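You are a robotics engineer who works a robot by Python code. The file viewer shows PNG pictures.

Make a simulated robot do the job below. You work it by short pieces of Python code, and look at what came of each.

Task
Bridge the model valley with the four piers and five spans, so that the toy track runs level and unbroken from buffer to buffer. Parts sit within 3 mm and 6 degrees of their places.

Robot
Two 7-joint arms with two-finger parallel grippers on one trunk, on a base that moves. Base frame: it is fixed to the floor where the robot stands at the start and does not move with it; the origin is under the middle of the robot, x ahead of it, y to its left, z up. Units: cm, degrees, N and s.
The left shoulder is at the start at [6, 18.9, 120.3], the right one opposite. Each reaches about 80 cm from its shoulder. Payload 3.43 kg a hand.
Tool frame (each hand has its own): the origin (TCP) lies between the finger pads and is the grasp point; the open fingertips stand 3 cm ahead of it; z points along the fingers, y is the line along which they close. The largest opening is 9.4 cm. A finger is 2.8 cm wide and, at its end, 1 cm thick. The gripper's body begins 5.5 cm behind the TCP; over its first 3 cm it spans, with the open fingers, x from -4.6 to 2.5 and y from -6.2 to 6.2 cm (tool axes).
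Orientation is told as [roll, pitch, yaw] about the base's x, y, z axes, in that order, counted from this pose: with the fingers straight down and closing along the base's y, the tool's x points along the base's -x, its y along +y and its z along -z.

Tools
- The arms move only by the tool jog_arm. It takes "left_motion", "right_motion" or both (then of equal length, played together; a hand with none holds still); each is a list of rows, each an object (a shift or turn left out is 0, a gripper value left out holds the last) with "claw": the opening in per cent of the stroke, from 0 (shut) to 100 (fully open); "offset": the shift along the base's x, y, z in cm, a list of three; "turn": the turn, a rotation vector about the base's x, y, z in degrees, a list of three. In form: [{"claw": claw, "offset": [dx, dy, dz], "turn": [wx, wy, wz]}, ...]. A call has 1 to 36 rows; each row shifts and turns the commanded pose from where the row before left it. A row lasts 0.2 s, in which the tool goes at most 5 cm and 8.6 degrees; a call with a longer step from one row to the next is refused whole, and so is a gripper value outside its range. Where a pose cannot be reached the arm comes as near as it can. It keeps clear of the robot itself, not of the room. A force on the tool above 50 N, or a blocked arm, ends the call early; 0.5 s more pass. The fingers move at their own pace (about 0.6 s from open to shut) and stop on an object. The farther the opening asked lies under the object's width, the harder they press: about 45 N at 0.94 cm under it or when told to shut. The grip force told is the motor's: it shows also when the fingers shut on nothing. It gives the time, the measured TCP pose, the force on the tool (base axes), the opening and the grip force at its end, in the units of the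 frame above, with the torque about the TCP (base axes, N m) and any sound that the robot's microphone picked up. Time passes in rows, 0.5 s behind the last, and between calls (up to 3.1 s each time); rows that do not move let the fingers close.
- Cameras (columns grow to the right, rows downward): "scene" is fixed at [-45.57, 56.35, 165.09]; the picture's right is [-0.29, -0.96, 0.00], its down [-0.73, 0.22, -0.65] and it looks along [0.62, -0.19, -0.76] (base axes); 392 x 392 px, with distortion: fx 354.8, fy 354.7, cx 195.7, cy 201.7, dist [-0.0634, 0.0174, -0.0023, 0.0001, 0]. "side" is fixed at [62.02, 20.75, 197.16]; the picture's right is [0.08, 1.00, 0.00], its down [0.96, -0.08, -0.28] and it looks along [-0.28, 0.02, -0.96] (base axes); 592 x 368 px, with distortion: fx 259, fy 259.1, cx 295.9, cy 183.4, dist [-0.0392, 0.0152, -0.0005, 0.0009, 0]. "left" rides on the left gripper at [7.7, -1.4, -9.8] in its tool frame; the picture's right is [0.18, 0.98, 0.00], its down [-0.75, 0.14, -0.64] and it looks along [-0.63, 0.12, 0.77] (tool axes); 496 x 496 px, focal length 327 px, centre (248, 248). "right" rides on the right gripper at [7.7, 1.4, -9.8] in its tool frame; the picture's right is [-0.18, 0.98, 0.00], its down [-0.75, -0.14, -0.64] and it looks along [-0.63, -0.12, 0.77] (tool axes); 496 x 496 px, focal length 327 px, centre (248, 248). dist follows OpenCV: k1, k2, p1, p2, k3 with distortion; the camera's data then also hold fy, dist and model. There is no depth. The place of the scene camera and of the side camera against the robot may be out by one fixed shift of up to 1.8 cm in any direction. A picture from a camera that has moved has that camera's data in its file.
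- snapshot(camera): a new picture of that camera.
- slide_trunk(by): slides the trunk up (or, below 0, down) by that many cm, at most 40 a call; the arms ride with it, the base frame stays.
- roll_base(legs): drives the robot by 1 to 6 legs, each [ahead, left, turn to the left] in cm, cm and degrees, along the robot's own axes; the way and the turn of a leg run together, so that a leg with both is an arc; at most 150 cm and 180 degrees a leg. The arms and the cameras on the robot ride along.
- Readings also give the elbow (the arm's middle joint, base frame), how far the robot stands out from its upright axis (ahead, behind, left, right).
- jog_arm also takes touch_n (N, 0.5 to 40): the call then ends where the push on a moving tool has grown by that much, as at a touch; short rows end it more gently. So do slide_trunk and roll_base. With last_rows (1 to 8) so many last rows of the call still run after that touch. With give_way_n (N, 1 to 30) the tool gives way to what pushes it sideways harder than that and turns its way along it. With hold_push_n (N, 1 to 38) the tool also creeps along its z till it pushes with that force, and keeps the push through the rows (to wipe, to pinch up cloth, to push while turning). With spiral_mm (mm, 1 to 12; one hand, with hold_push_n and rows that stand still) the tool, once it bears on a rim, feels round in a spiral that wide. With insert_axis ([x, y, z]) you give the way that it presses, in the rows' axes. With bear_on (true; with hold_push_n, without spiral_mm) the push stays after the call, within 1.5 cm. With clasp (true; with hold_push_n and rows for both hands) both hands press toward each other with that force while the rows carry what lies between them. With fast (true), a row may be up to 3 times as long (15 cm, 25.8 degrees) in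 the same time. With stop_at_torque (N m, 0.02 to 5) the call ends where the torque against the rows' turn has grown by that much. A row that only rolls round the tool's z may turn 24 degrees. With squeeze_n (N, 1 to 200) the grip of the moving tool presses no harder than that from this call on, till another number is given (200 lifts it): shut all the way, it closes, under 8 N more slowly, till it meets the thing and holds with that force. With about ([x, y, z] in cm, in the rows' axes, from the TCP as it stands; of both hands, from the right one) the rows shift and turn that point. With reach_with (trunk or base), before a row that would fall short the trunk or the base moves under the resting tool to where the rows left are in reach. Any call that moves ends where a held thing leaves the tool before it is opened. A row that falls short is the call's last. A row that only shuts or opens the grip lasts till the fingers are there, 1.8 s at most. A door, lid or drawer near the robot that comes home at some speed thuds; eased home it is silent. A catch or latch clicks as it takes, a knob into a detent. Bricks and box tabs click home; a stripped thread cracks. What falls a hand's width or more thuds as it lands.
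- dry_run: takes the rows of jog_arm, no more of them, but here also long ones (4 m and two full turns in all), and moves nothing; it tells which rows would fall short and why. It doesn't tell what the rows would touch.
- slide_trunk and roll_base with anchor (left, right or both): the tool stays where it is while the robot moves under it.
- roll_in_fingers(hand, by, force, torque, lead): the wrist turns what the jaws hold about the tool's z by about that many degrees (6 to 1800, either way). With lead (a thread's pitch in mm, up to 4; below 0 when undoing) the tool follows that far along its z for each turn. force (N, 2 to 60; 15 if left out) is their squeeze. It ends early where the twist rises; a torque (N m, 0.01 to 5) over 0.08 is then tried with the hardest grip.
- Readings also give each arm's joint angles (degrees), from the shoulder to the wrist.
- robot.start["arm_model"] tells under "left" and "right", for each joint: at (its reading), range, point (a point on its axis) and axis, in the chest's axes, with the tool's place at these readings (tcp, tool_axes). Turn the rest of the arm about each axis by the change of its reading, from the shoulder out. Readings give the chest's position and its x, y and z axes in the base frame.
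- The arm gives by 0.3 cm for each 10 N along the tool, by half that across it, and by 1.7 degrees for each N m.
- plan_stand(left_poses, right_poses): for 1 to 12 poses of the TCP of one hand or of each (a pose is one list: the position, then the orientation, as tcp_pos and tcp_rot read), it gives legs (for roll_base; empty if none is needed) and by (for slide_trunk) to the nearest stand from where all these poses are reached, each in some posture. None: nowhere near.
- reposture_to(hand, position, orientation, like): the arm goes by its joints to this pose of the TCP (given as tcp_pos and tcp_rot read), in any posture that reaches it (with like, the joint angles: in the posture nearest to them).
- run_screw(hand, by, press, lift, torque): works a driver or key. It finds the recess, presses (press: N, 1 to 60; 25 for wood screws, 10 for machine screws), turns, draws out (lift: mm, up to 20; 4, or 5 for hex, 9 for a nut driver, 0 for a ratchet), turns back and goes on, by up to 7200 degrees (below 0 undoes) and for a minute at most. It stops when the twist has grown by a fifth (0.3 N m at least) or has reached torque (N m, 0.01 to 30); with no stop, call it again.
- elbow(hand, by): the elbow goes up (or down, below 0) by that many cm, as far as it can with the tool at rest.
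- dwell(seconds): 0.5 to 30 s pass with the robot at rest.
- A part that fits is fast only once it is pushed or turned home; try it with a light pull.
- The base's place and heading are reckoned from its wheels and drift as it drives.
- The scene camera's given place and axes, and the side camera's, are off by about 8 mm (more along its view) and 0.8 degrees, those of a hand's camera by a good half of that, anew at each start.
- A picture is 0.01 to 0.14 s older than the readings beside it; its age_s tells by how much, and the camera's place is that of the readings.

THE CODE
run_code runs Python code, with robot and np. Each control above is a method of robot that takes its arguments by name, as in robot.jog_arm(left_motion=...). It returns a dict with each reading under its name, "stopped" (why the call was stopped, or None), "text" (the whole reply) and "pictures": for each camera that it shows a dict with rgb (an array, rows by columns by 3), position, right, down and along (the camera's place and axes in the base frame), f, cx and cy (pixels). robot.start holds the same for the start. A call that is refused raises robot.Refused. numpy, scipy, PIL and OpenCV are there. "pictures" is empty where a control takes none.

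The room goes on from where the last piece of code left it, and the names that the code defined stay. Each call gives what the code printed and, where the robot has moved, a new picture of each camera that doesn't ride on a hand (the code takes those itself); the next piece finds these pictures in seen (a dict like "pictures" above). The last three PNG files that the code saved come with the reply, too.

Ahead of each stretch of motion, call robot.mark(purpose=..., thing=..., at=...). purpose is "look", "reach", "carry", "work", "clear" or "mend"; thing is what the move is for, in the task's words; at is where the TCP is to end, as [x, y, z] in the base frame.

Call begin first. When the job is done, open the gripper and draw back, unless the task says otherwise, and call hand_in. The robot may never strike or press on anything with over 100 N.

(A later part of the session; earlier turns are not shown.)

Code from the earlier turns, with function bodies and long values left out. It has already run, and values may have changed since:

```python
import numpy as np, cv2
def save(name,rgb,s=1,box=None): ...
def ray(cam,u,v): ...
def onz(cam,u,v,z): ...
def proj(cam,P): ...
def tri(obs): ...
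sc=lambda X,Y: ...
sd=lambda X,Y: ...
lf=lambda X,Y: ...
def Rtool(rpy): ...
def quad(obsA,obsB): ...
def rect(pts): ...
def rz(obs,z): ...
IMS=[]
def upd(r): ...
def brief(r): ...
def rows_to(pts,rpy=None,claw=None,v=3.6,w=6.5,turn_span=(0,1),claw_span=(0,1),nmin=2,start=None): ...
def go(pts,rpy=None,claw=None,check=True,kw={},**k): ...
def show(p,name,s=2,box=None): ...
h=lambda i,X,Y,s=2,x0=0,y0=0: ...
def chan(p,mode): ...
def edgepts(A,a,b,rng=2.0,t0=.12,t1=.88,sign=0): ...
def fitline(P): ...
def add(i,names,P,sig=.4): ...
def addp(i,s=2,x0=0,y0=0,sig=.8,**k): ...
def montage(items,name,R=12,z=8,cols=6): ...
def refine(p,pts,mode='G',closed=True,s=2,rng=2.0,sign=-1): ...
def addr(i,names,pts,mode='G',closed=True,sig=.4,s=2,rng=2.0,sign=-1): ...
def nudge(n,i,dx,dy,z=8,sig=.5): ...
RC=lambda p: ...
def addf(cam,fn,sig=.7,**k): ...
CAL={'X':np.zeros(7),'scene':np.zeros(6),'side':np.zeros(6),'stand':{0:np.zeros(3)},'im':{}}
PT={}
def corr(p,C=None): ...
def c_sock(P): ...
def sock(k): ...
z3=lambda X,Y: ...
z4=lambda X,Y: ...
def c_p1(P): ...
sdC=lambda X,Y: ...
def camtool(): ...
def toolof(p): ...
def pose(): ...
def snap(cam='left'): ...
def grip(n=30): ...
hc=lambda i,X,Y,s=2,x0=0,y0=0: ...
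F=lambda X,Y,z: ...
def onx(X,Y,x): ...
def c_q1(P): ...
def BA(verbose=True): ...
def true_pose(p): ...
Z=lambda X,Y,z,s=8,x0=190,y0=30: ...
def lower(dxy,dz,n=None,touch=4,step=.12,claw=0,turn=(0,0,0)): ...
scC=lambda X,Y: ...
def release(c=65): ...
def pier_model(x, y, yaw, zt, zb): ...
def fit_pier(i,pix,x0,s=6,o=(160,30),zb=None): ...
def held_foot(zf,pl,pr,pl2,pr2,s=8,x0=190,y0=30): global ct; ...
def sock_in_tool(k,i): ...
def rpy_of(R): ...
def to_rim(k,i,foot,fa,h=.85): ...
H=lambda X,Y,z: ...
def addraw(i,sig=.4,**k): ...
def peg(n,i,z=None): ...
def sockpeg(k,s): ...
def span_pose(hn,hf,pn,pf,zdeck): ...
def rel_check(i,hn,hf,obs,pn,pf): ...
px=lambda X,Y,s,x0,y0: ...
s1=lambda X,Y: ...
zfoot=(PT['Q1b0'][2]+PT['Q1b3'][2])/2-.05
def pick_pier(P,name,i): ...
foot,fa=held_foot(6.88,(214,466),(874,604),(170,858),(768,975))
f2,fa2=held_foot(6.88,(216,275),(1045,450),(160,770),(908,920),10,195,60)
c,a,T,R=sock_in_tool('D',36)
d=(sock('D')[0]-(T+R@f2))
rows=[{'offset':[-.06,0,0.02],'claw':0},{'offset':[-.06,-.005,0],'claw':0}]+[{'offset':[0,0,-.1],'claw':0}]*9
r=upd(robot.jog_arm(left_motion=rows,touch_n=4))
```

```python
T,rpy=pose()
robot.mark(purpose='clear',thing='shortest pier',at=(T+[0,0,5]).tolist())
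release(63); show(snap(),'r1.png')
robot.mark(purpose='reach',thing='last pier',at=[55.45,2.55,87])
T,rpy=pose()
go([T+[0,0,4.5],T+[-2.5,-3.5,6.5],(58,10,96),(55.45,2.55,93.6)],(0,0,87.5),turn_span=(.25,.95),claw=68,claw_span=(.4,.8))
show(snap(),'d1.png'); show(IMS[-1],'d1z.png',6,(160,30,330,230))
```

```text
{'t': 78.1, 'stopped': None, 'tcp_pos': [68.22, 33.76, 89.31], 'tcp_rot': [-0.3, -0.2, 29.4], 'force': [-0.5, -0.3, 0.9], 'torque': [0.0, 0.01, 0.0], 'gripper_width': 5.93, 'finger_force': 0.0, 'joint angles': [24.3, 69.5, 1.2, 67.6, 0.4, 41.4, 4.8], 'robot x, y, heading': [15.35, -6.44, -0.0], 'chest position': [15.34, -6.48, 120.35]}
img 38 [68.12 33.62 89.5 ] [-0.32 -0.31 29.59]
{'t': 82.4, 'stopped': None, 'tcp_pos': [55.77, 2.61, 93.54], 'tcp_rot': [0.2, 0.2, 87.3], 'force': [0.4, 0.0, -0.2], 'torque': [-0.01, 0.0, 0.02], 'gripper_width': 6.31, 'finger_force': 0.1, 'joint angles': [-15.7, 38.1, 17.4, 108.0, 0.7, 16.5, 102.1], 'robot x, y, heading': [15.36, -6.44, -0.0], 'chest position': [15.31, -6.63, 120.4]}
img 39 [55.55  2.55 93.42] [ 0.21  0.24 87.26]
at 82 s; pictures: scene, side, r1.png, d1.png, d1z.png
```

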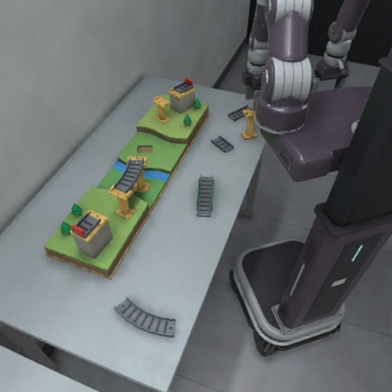

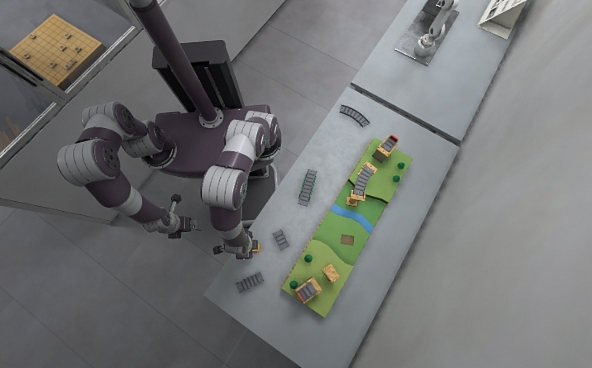

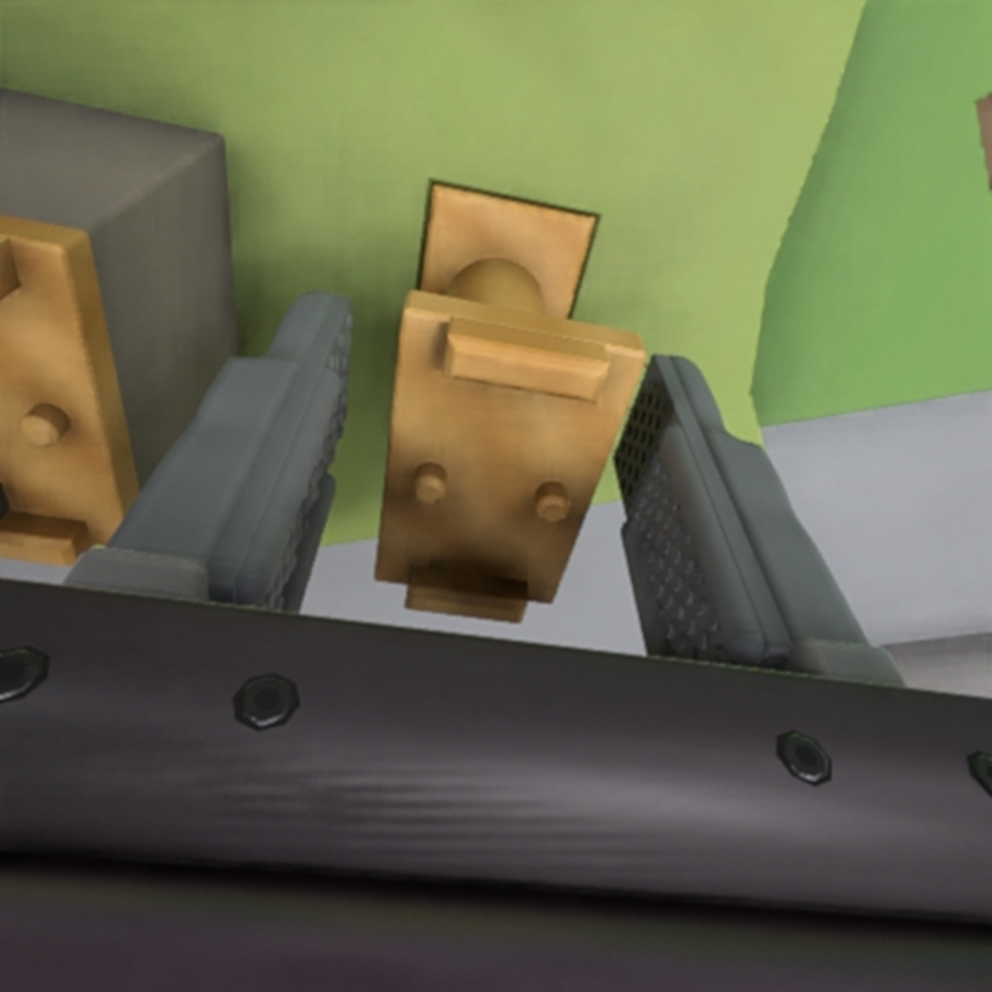

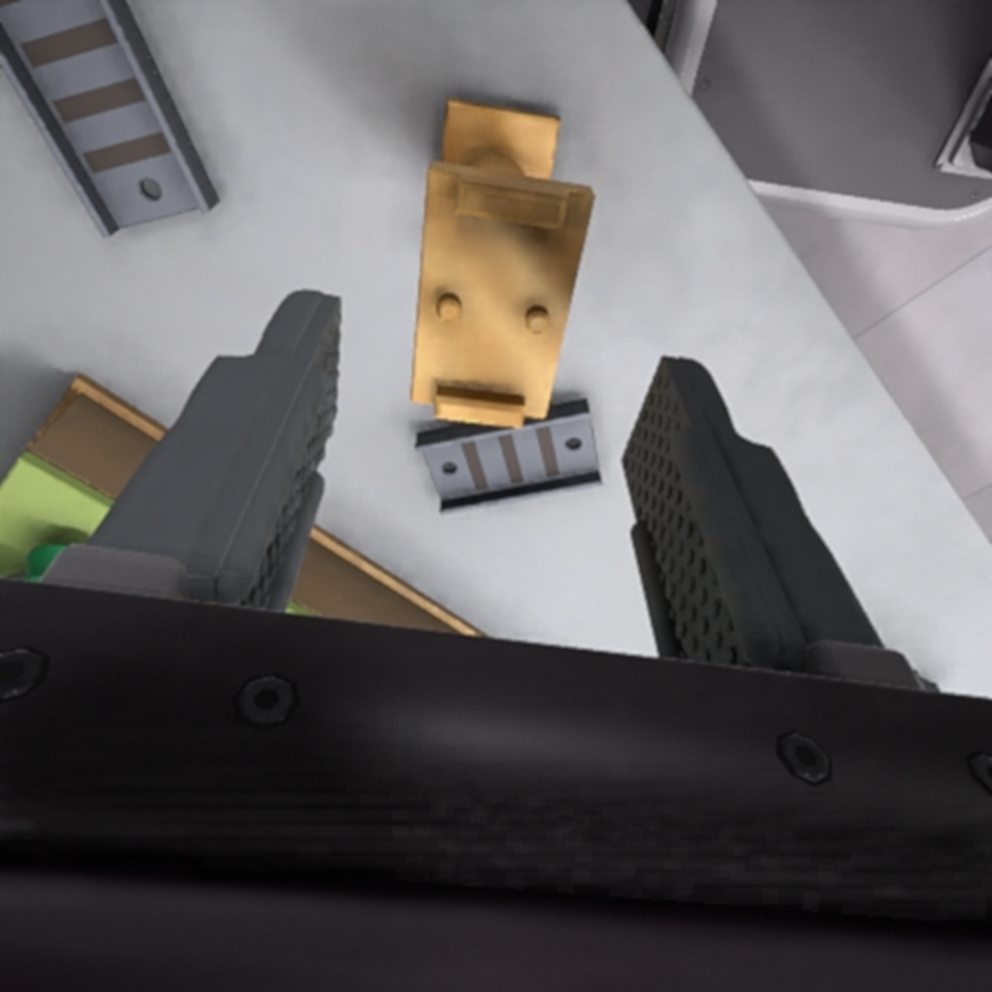

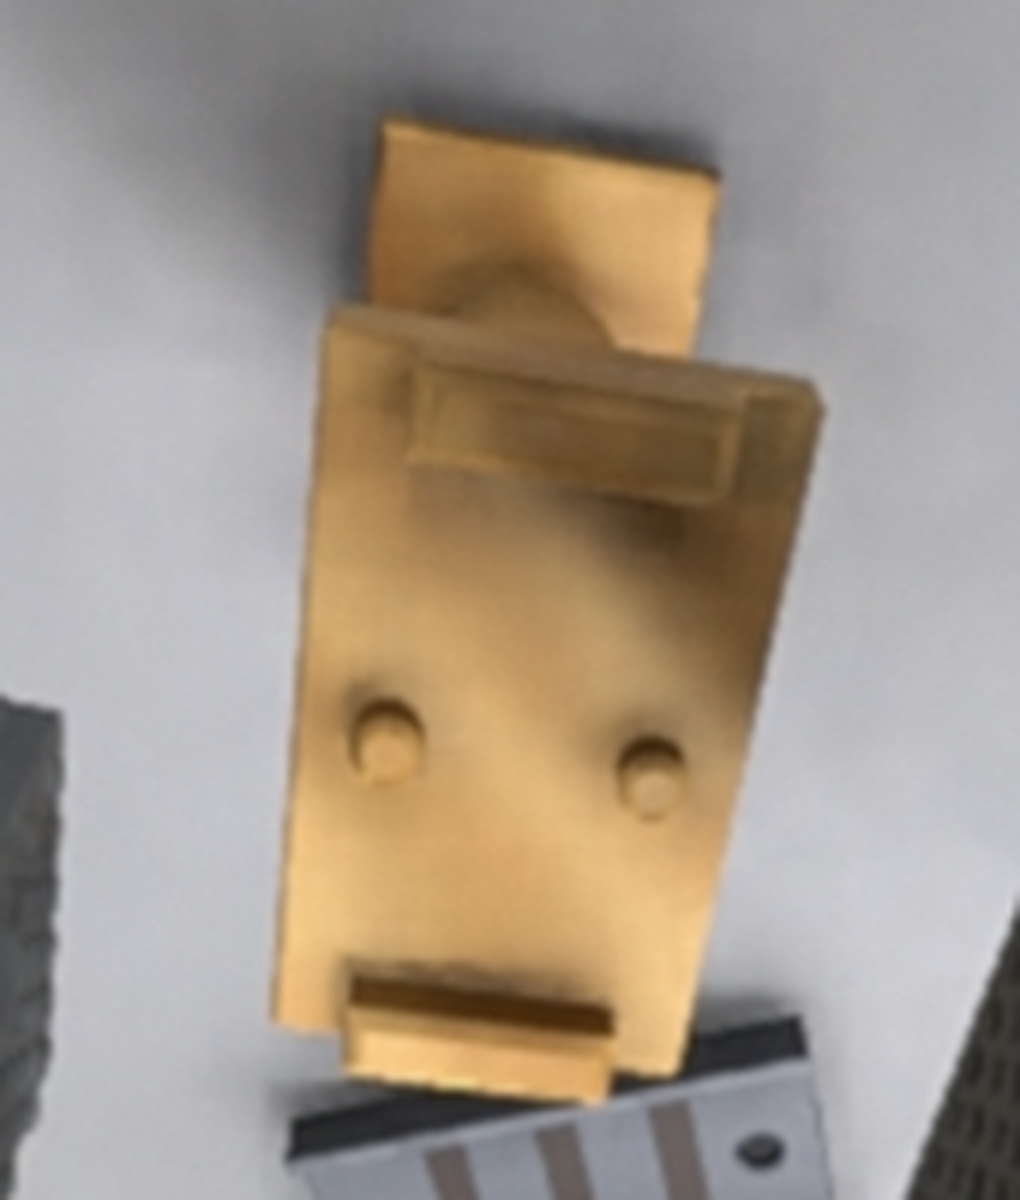

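```python
addp(39,S4a=(573,443),S4b=(450,468),S5a=(150,188),terD=(26,452),sig=.6)
addp(38,D3=(429,179),D0=(602,213),C3=(975,102),Ab2peg=(41,430),Dpd=(430,488),Dpu=(552,508),sig=.5)
SD=BA(False);print(CAL['im'][39],PT['S4a'],PT['S4b'],PT['Ab2peg'])
P4=fit_pier(39,[(325,334),(826,410),(680,1082),(272,1025),(389,760),(652,795),(384,124),(722,180)],[55.5,2.5,88,87.8])
print('height',P4[3]-zfoot,'top at C',P4[3]-zfoot+sock('C')[0][2])
assert abs(P4[3]-87.85)<.35
pg=pick_pier(P4,'last pier',39)
T,_=pose();C=sock('C');print(C)
robot.mark(purpose='carry',thing='last pier',at=[55.8,43.7,89.3])
go([T+[0,0.1,2.5],T+[-.7,5,6.5],(53,24,95.5),(54.5,38,95),(C[0][0],C[0][1],93.2)],(0,0,C[2]),claw=0,turn_span=(.15,.95))
show(snap(),'c1.png'); show(IMS[-1],'c1z.png',8,(190,30,320,170))
```

```text
[ 0.01  0.05  0.1   0.19 -0.12  0.08] [50.01 13.33 77.15] [55.88 15.65 77.19] [71.87 27.4  90.69]
pier x,y,yaw,ztop [55.54  2.43 90.05 87.88] res [-0.4  0.3  0.3  0.6 -0.5 -0.8  0.3  0.5 -0.1 -0.3  0.3 -0.2 -0.4 -0.3  0.8 -0.1]
height 10.422286870826966 top at C 90.07942920311704
{'t': 83.9, 'stopped': None, 'tcp_pos': [55.72, 2.42, 87.02], 'tcp_rot': [0.4, 0.2, 90.2], 'force': [-0.1, -0.5, 0.3], 'torque': [-0.02, 0.02, 0.01], 'gripper_width': 5.65, 'finger_force': 0.1, 'joint angles': [-15.9, 48.1, 20.2, 101.4, 1.2, 10.4, 104.7], 'robot x, y, heading': [15.36, -6.44, -0.0], 'chest position': [15.31, -6.63, 120.41]}
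img 40 [55.91  2.39 87.15] [ 0.39  0.18 90.11]
{'t': 84.9, 'stopped': None, 'tcp_pos': [55.77, 2.39, 86.99], 'tcp_rot': [0.5, 0.2, 90.2], 'force': [-0.8, 0.5, -0.5], 'torque': [-0.03, 0.02, 0.04], 'gripper_width': 4.14, 'finger_force': 44.9, 'joint angles': [-16.0, 48.1, 20.2, 101.4, 1.3, 10.6, 104.7], 'robot x, y, heading': [15.36, -6.44, -0.0], 'chest position': [15.32, -6.63, 120.4]}
(array([55.76, 43.74, 79.66]), np.float64(5.55), np.float64(74.3), np.float64(4.18), np.float64(-15.7))
{'t': 89.5, 'stopped': None, 'tcp_pos': [55.8, 43.8, 92.83], 'tcp_rot': [-0.2, -0.1, 74.7], 'force': [0.6, 0.0, -0.9], 'torque': [0.03, -0.02, 0.05], 'gripper_width': 4.14, 'finger_force': 44.9, 'joint angles': [42.2, 53.1, 10.7, 81.8, 0.1, 34.2, 32.2], 'robot x, y, heading': [15.36, -6.44, -0.0], 'chest position': [15.27, -6.47, 120.25]}
img 41 [55.64 43.71 92.96] [-0.16 -0.12 74.62]
at 90 s; pictures: scene, side, e0.png, c1.png, c1z.png
```

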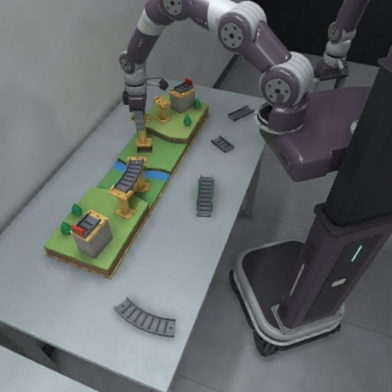

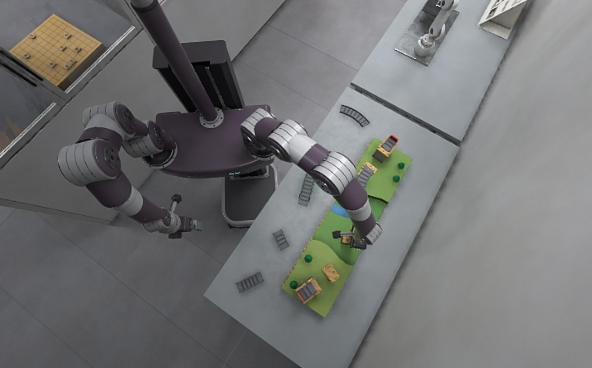

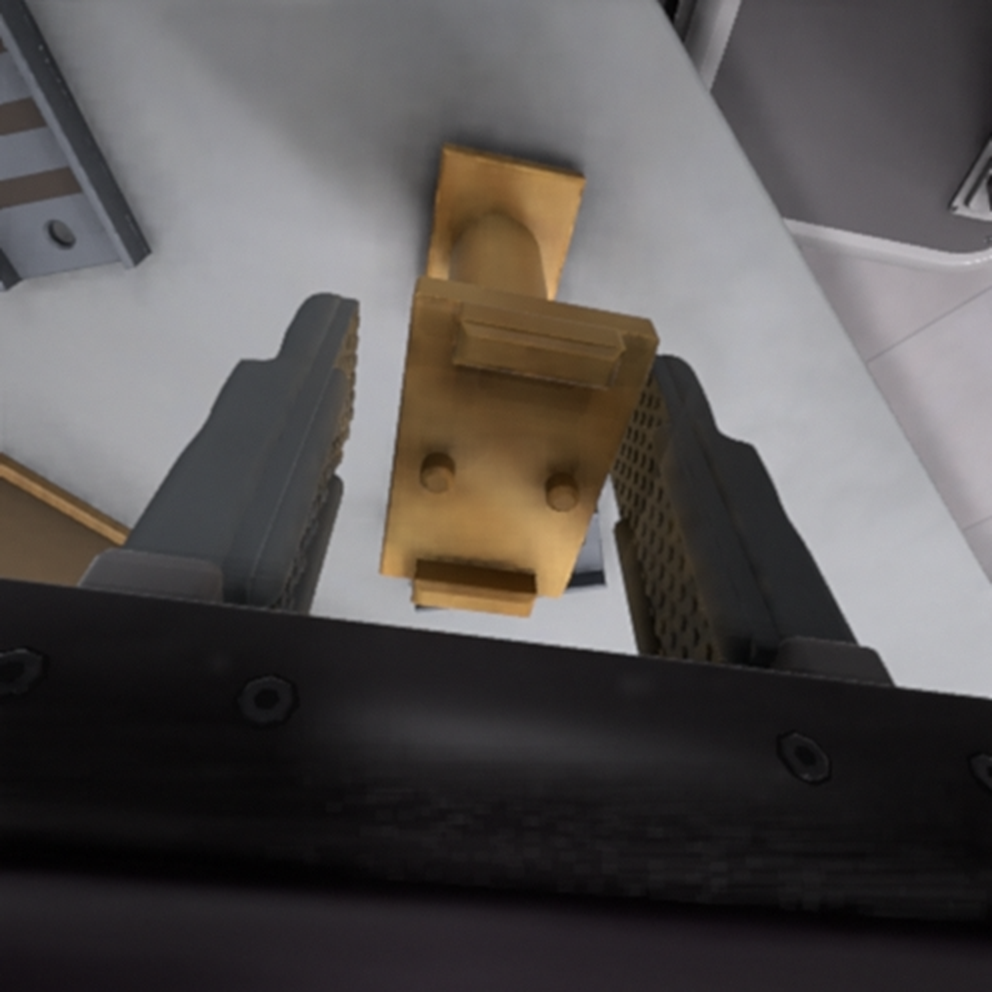

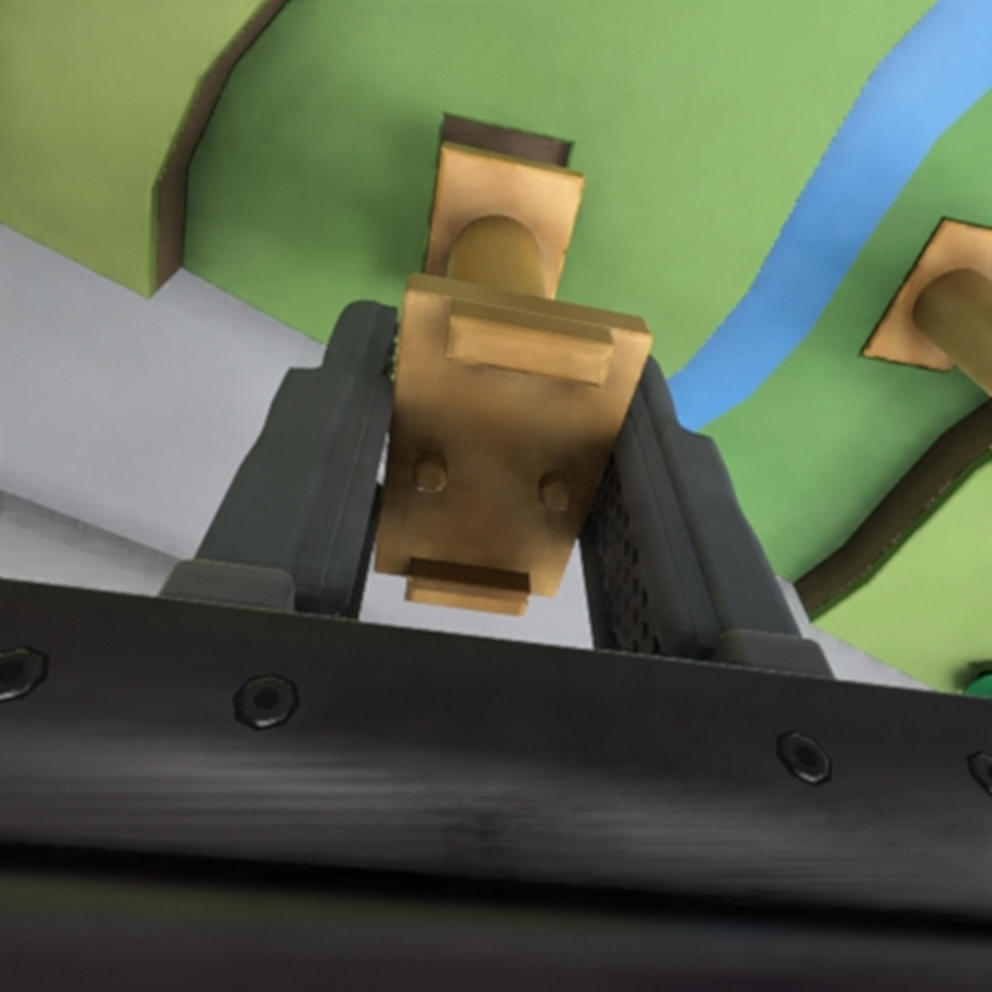

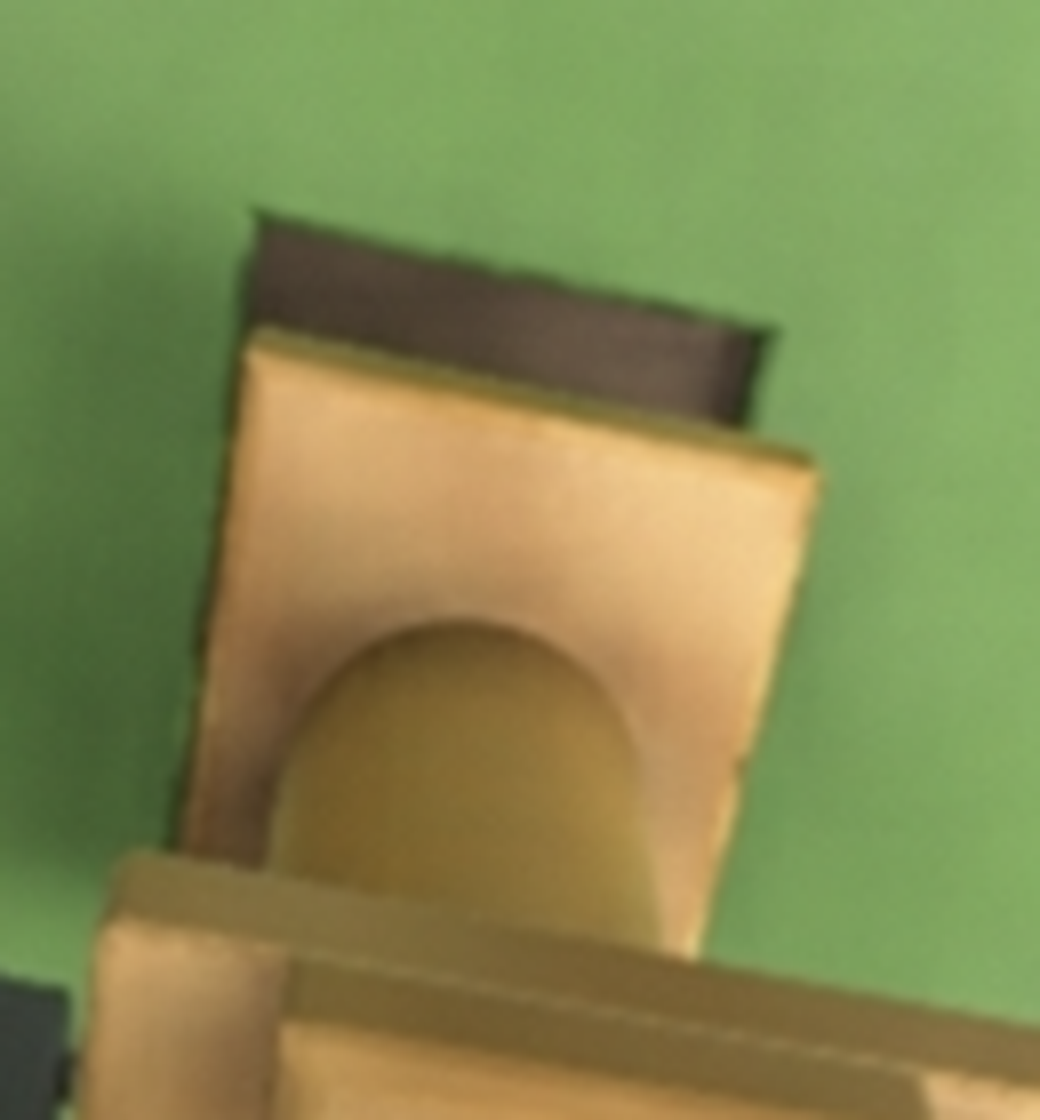

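```python
addp(41,8,190,30,.35,C3=(251,208),C0=(781,329))
addp(41,B3=(944,216),B2=(860,355),cdF=(148,297),sig=.6)
addp(40,S5a=(61,234),sig=.5)
SD=BA(False)
foot,fa=held_foot(9.66,(244,350),(826,476),(182,850),(698,960))
foot[0]-=.02
to_rim('C',41,foot,fa,h=.8)
```

```text
foot [ 2.7  -1.94  9.66] [2.69 2.11 9.66] [-0.75 -1.93  9.66] [-0.85  2.1   9.66] width 4.05 centre [-0.    0.08  9.66] angle in tool 0.14
socket in tool [ 0.09 -0.05 13.28] angle 0.23 tool [55.68 43.77 92.96] [-0.15 -0.23 74.56]
target [55.82 43.67 90.14] 74.4676677910827
{'t': 90.6, 'stopped': None, 'tcp_pos': [56.1, 43.82, 90.17], 'tcp_rot': [-0.1, 0.0, 74.1], 'force': [-0.5, -0.4, -0.5], 'torque': [-0.01, 0.03, -0.01], 'gripper_width': 4.14, 'finger_force': 44.7, 'joint angles': [41.9, 57.0, 11.4, 79.3, 0.2, 32.2, 32.0], 'robot x, y, heading': [15.36, -6.44, -0.0], 'chest position': [15.27, -6.46, 120.25]}
img 42 [55.87 43.64 90.2 ] [ 0.01  0.02 74.19]
at 91 s; pictures: scene, side, c1.png, c1z.png
```

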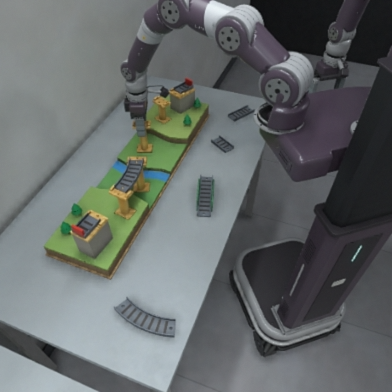

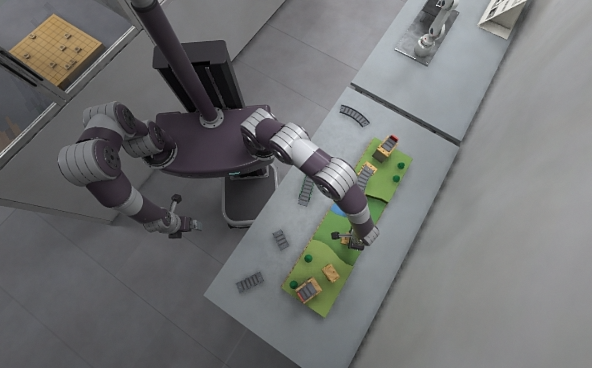

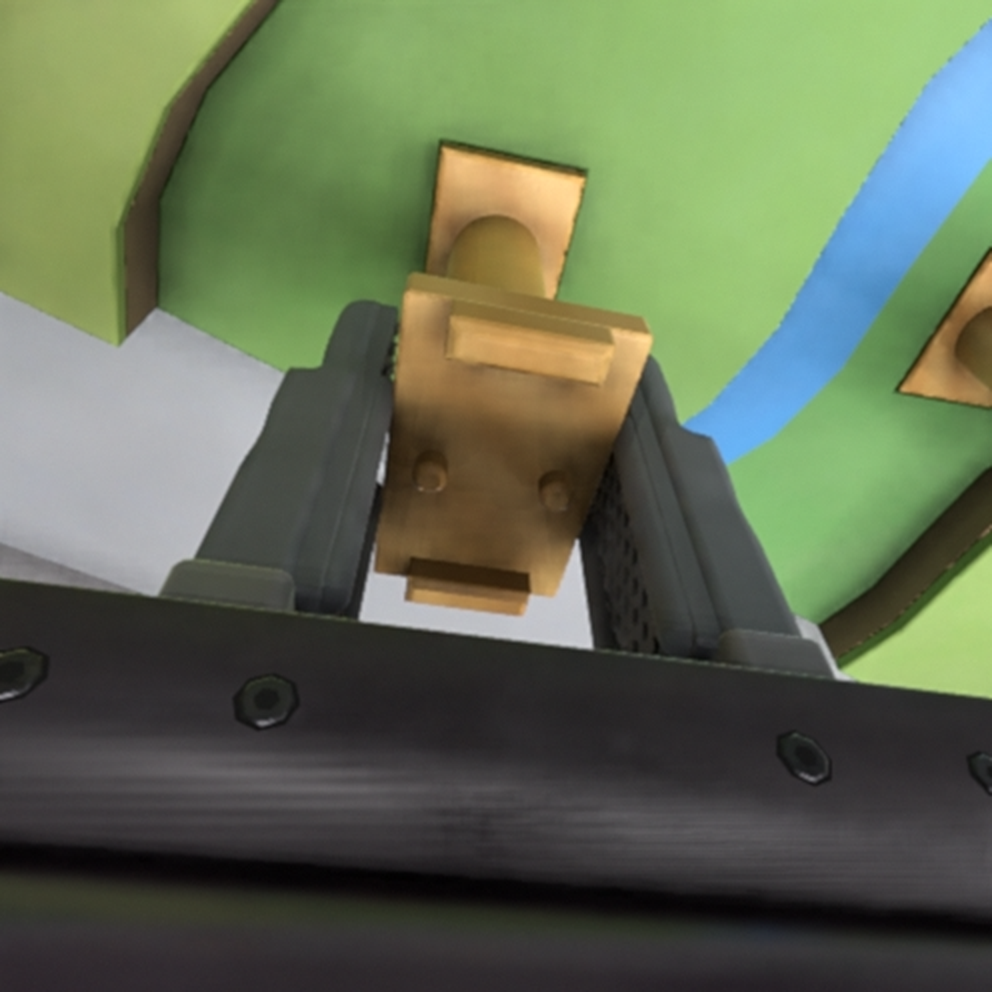

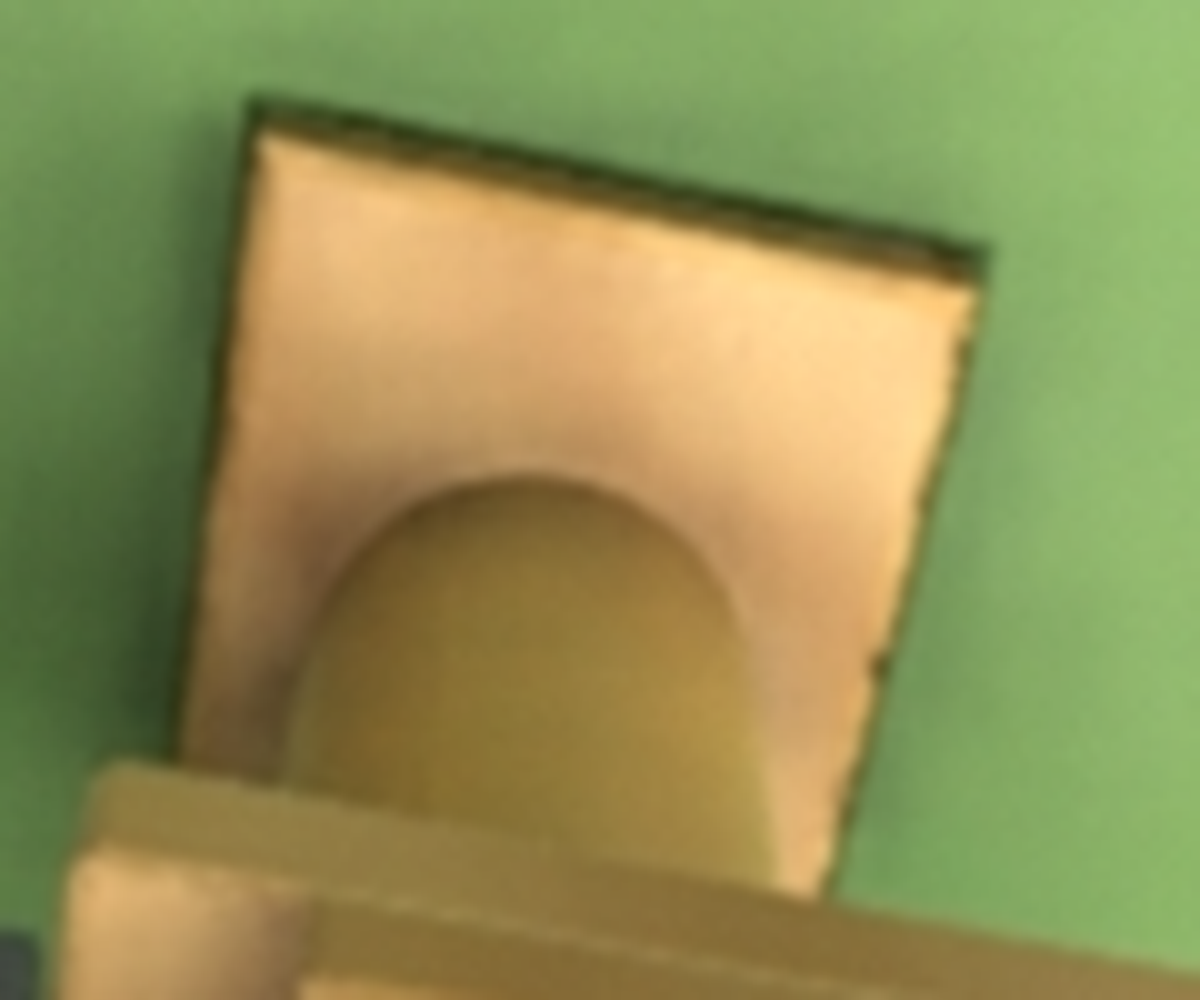

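```python
addp(42,10,195,60,.3,C3=(246,90),C0=(996,241))
addp(42,B2=(895,391),cdF=(116,346),sig=.6)
SD=BA(False)
f2,fa2=held_foot(9.66,(254,134),(980,290),(183,760),(826,895),10,195,60)
c,a,T,R=sock_in_tool('C',42)
d=(sock('C')[0]-(T+R@((foot+f2)/2)));print(d,a-fa2)
assert np.linalg.norm(d[:2])<.2
def lower(dxy,dz,touch=4,step=.13,claw=0,turn=(0,0,0)):
    n=int(np.ceil(dz/step))
    rows=[{'offset':[float(dxy[0]),float(dxy[1]),-.05],'turn':[float(a) for a in turn],'claw':claw}]+[{'offset':[0,0,-dz/n],'claw':claw}]*n
    r=upd(robot.jog_arm(left_motion=rows,touch_n=touch));brief(r);return r
lower(d[:2],1.4)
show(snap(),'c1.png'); show(IMS[-1],'c1z.png',10,(195,60,315,160))
```

```text
foot [ 2.72 -1.95  9.66] [2.71 2.09 9.66] [-0.74 -1.91  9.66] [-0.82  2.11  9.66] width 4.03 centre [0.01 0.08 9.66] angle in tool -0.2
socket in tool [-0.    0.11 10.42] angle -0.3 tool [55.86 43.66 90.14] [ 0.06  0.01 74.13]
[-0.03  0.   -0.76] -0.10416844850960358
{'t': 92.9, 'stopped': "stopped in row 9 (left hand): the force on the tool changed by as much as was asked; the commanded pose now lies on the row's line, as far along as the tool got", 'tcp_pos': [55.92, 43.89, 89.31], 'tcp_rot': [-0.1, 0.1, 74.1], 'force': [0.1, -0.9, 0.0], 'torque': [-0.02, -0.09, 0.01], 'gripper_width': 4.14, 'finger_force': 45.0, 'joint angles': [42.0, 58.1, 11.5, 78.5, 0.4, 31.9, 31.6], 'robot x, y, heading': [15.36, -6.44, -0.0], 'chest position': [15.25, -6.49, 120.25]}
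  >> stopped in row 9 (left hand): the force on the tool changed by as much as was asked; the commanded pose now lies on the row's line, as far along as the tool got
img 43 [55.8  43.86 89.35] [-0.15  0.18 74.13]
at 93 s; pictures: scene, side, c1.png, c1z.png
```

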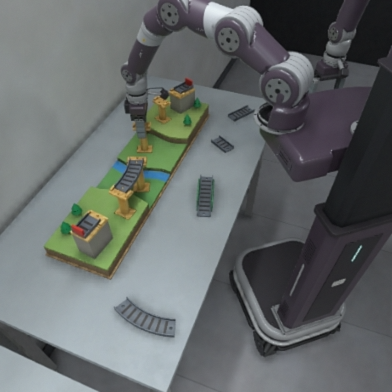

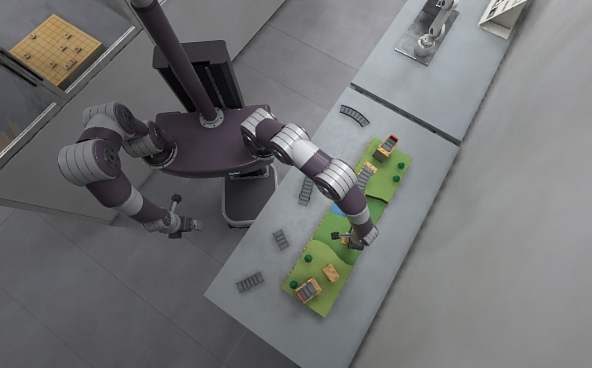

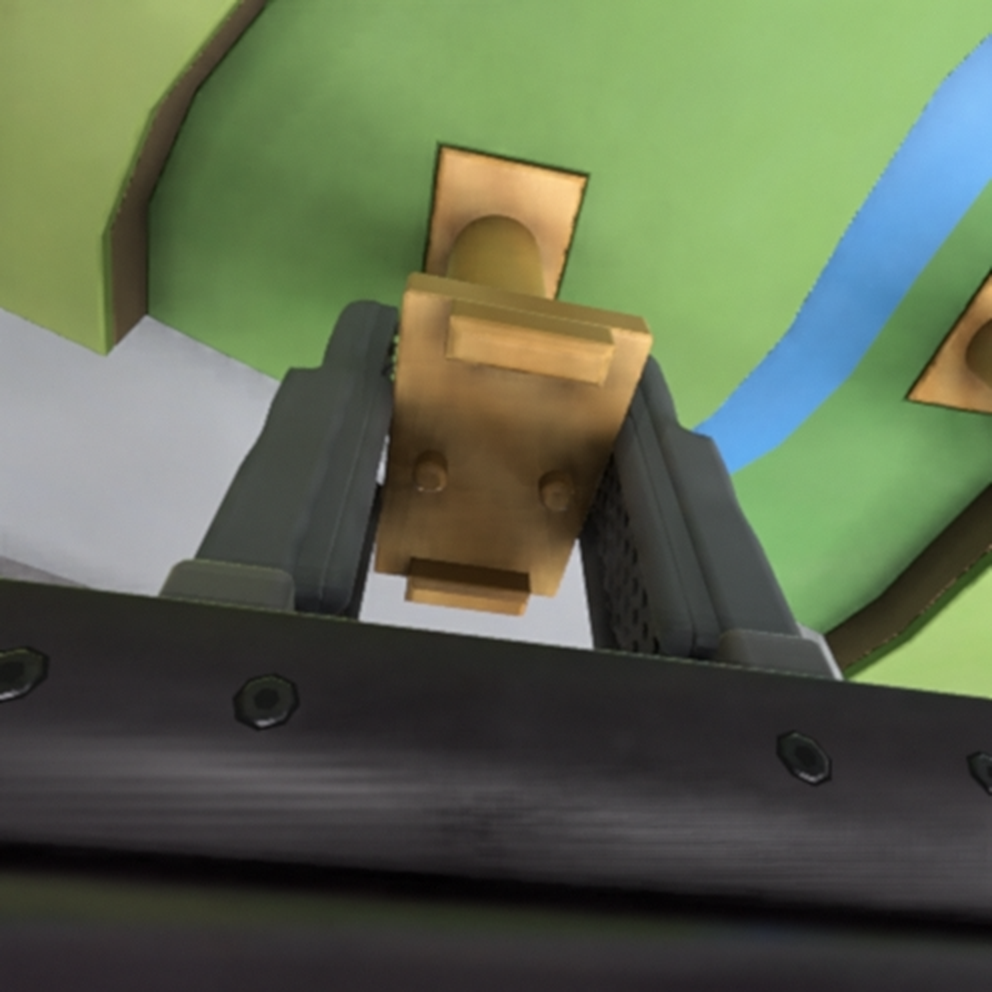

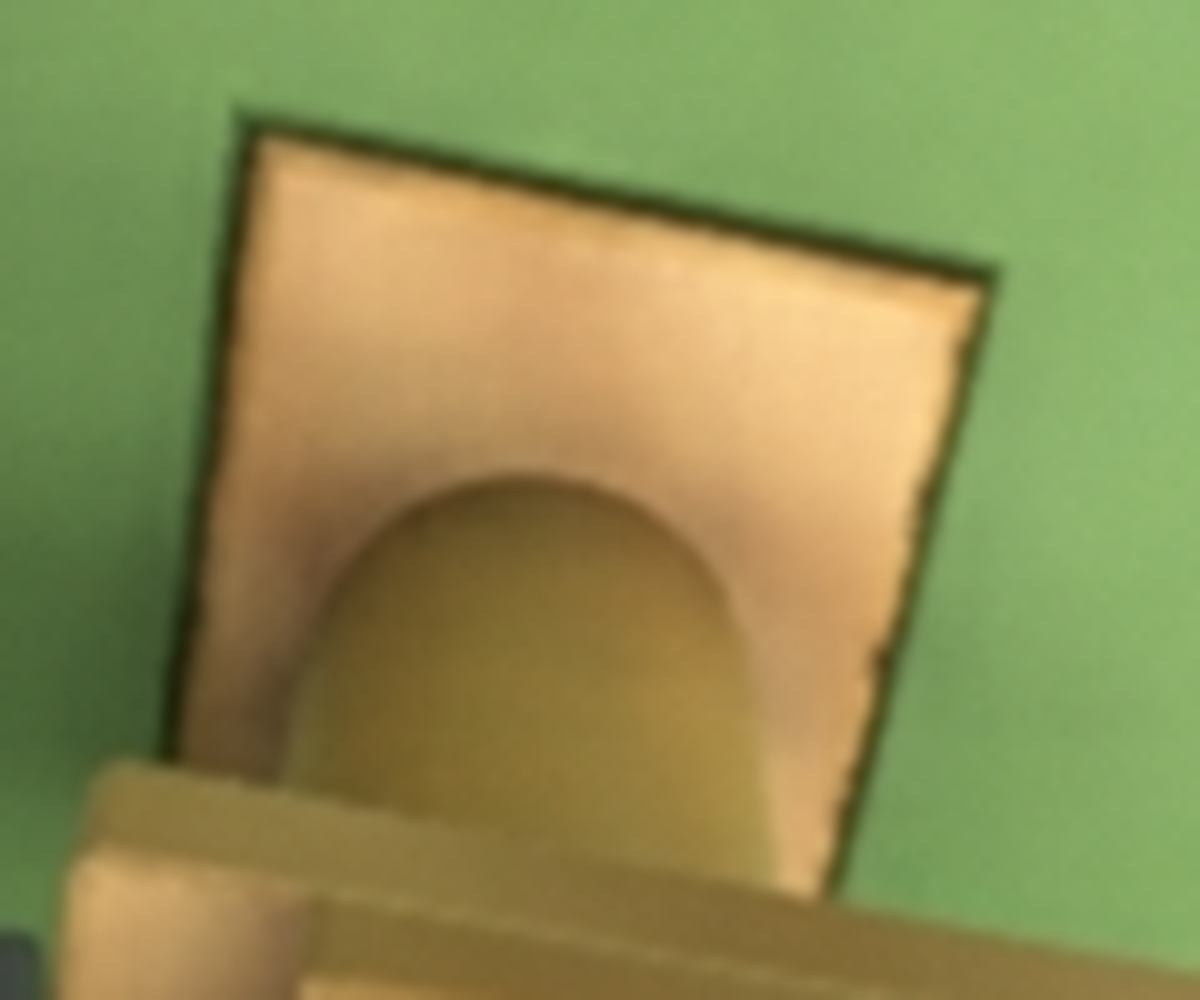

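```python
T,rpy=pose()
robot.mark(purpose='clear',thing='last pier',at=(T+[0,0,5]).tolist())
release(66); show(snap(),'r1.png')
a,b=PT['S4a'],PT['S4b'];m=(a+b)/2;yaw=np.degrees(np.arctan2(*(b-a)[1::-1]));print(m,yaw)
robot.mark(purpose='reach',thing='shortest span',at=[m[0],m[1],79.4])
T,rpy=pose()
go([T+[0,0,4.5],T+[-.7,-4,6],(53.3,19,91),(m[0],m[1],84.5)],(0,0,yaw),turn_span=(.2,.95))
show(snap(),'d1.png'); show(IMS[-1],'d1z.png',5,(160,20,340,240))
```

```text
{'t': 93.5, 'stopped': None, 'tcp_pos': [55.88, 43.92, 89.27], 'tcp_rot': [-0.1, 0.2, 74.1], 'force': [-0.5, 0.4, -0.7], 'torque': [-0.02, 0.04, 0.0], 'gripper_width': 6.24, 'finger_force': 0.3, 'joint angles': [42.1, 58.1, 11.5, 78.5, 0.5, 31.9, 31.5], 'robot x, y, heading': [15.36, -6.43, -0.0], 'chest position': [15.27, -6.47, 120.25]}
img 44 [55.77 43.9  89.31] [-0.17  0.26 74.15]
[52.98 14.46 77.19] 21.592503520445206
{'t': 97.4, 'stopped': None, 'tcp_pos': [53.09, 14.42, 84.26], 'tcp_rot': [0.1, -0.1, 21.8], 'force': [-0.3, 0.1, 0.4], 'torque': [-0.01, -0.01, 0.0], 'gripper_width': 6.24, 'finger_force': 0.1, 'joint angles': [3.5, 45.6, 30.7, 101.9, -4.5, 1.8, 22.7], 'robot x, y, heading': [15.36, -6.44, -0.0], 'chest position': [15.27, -6.54, 120.44]}
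img 45 [53.15 14.34 84.52] [ 0.17 -0.13 21.86]
at 97 s; pictures: scene, side, r1.png, d1.png, d1z.png
```

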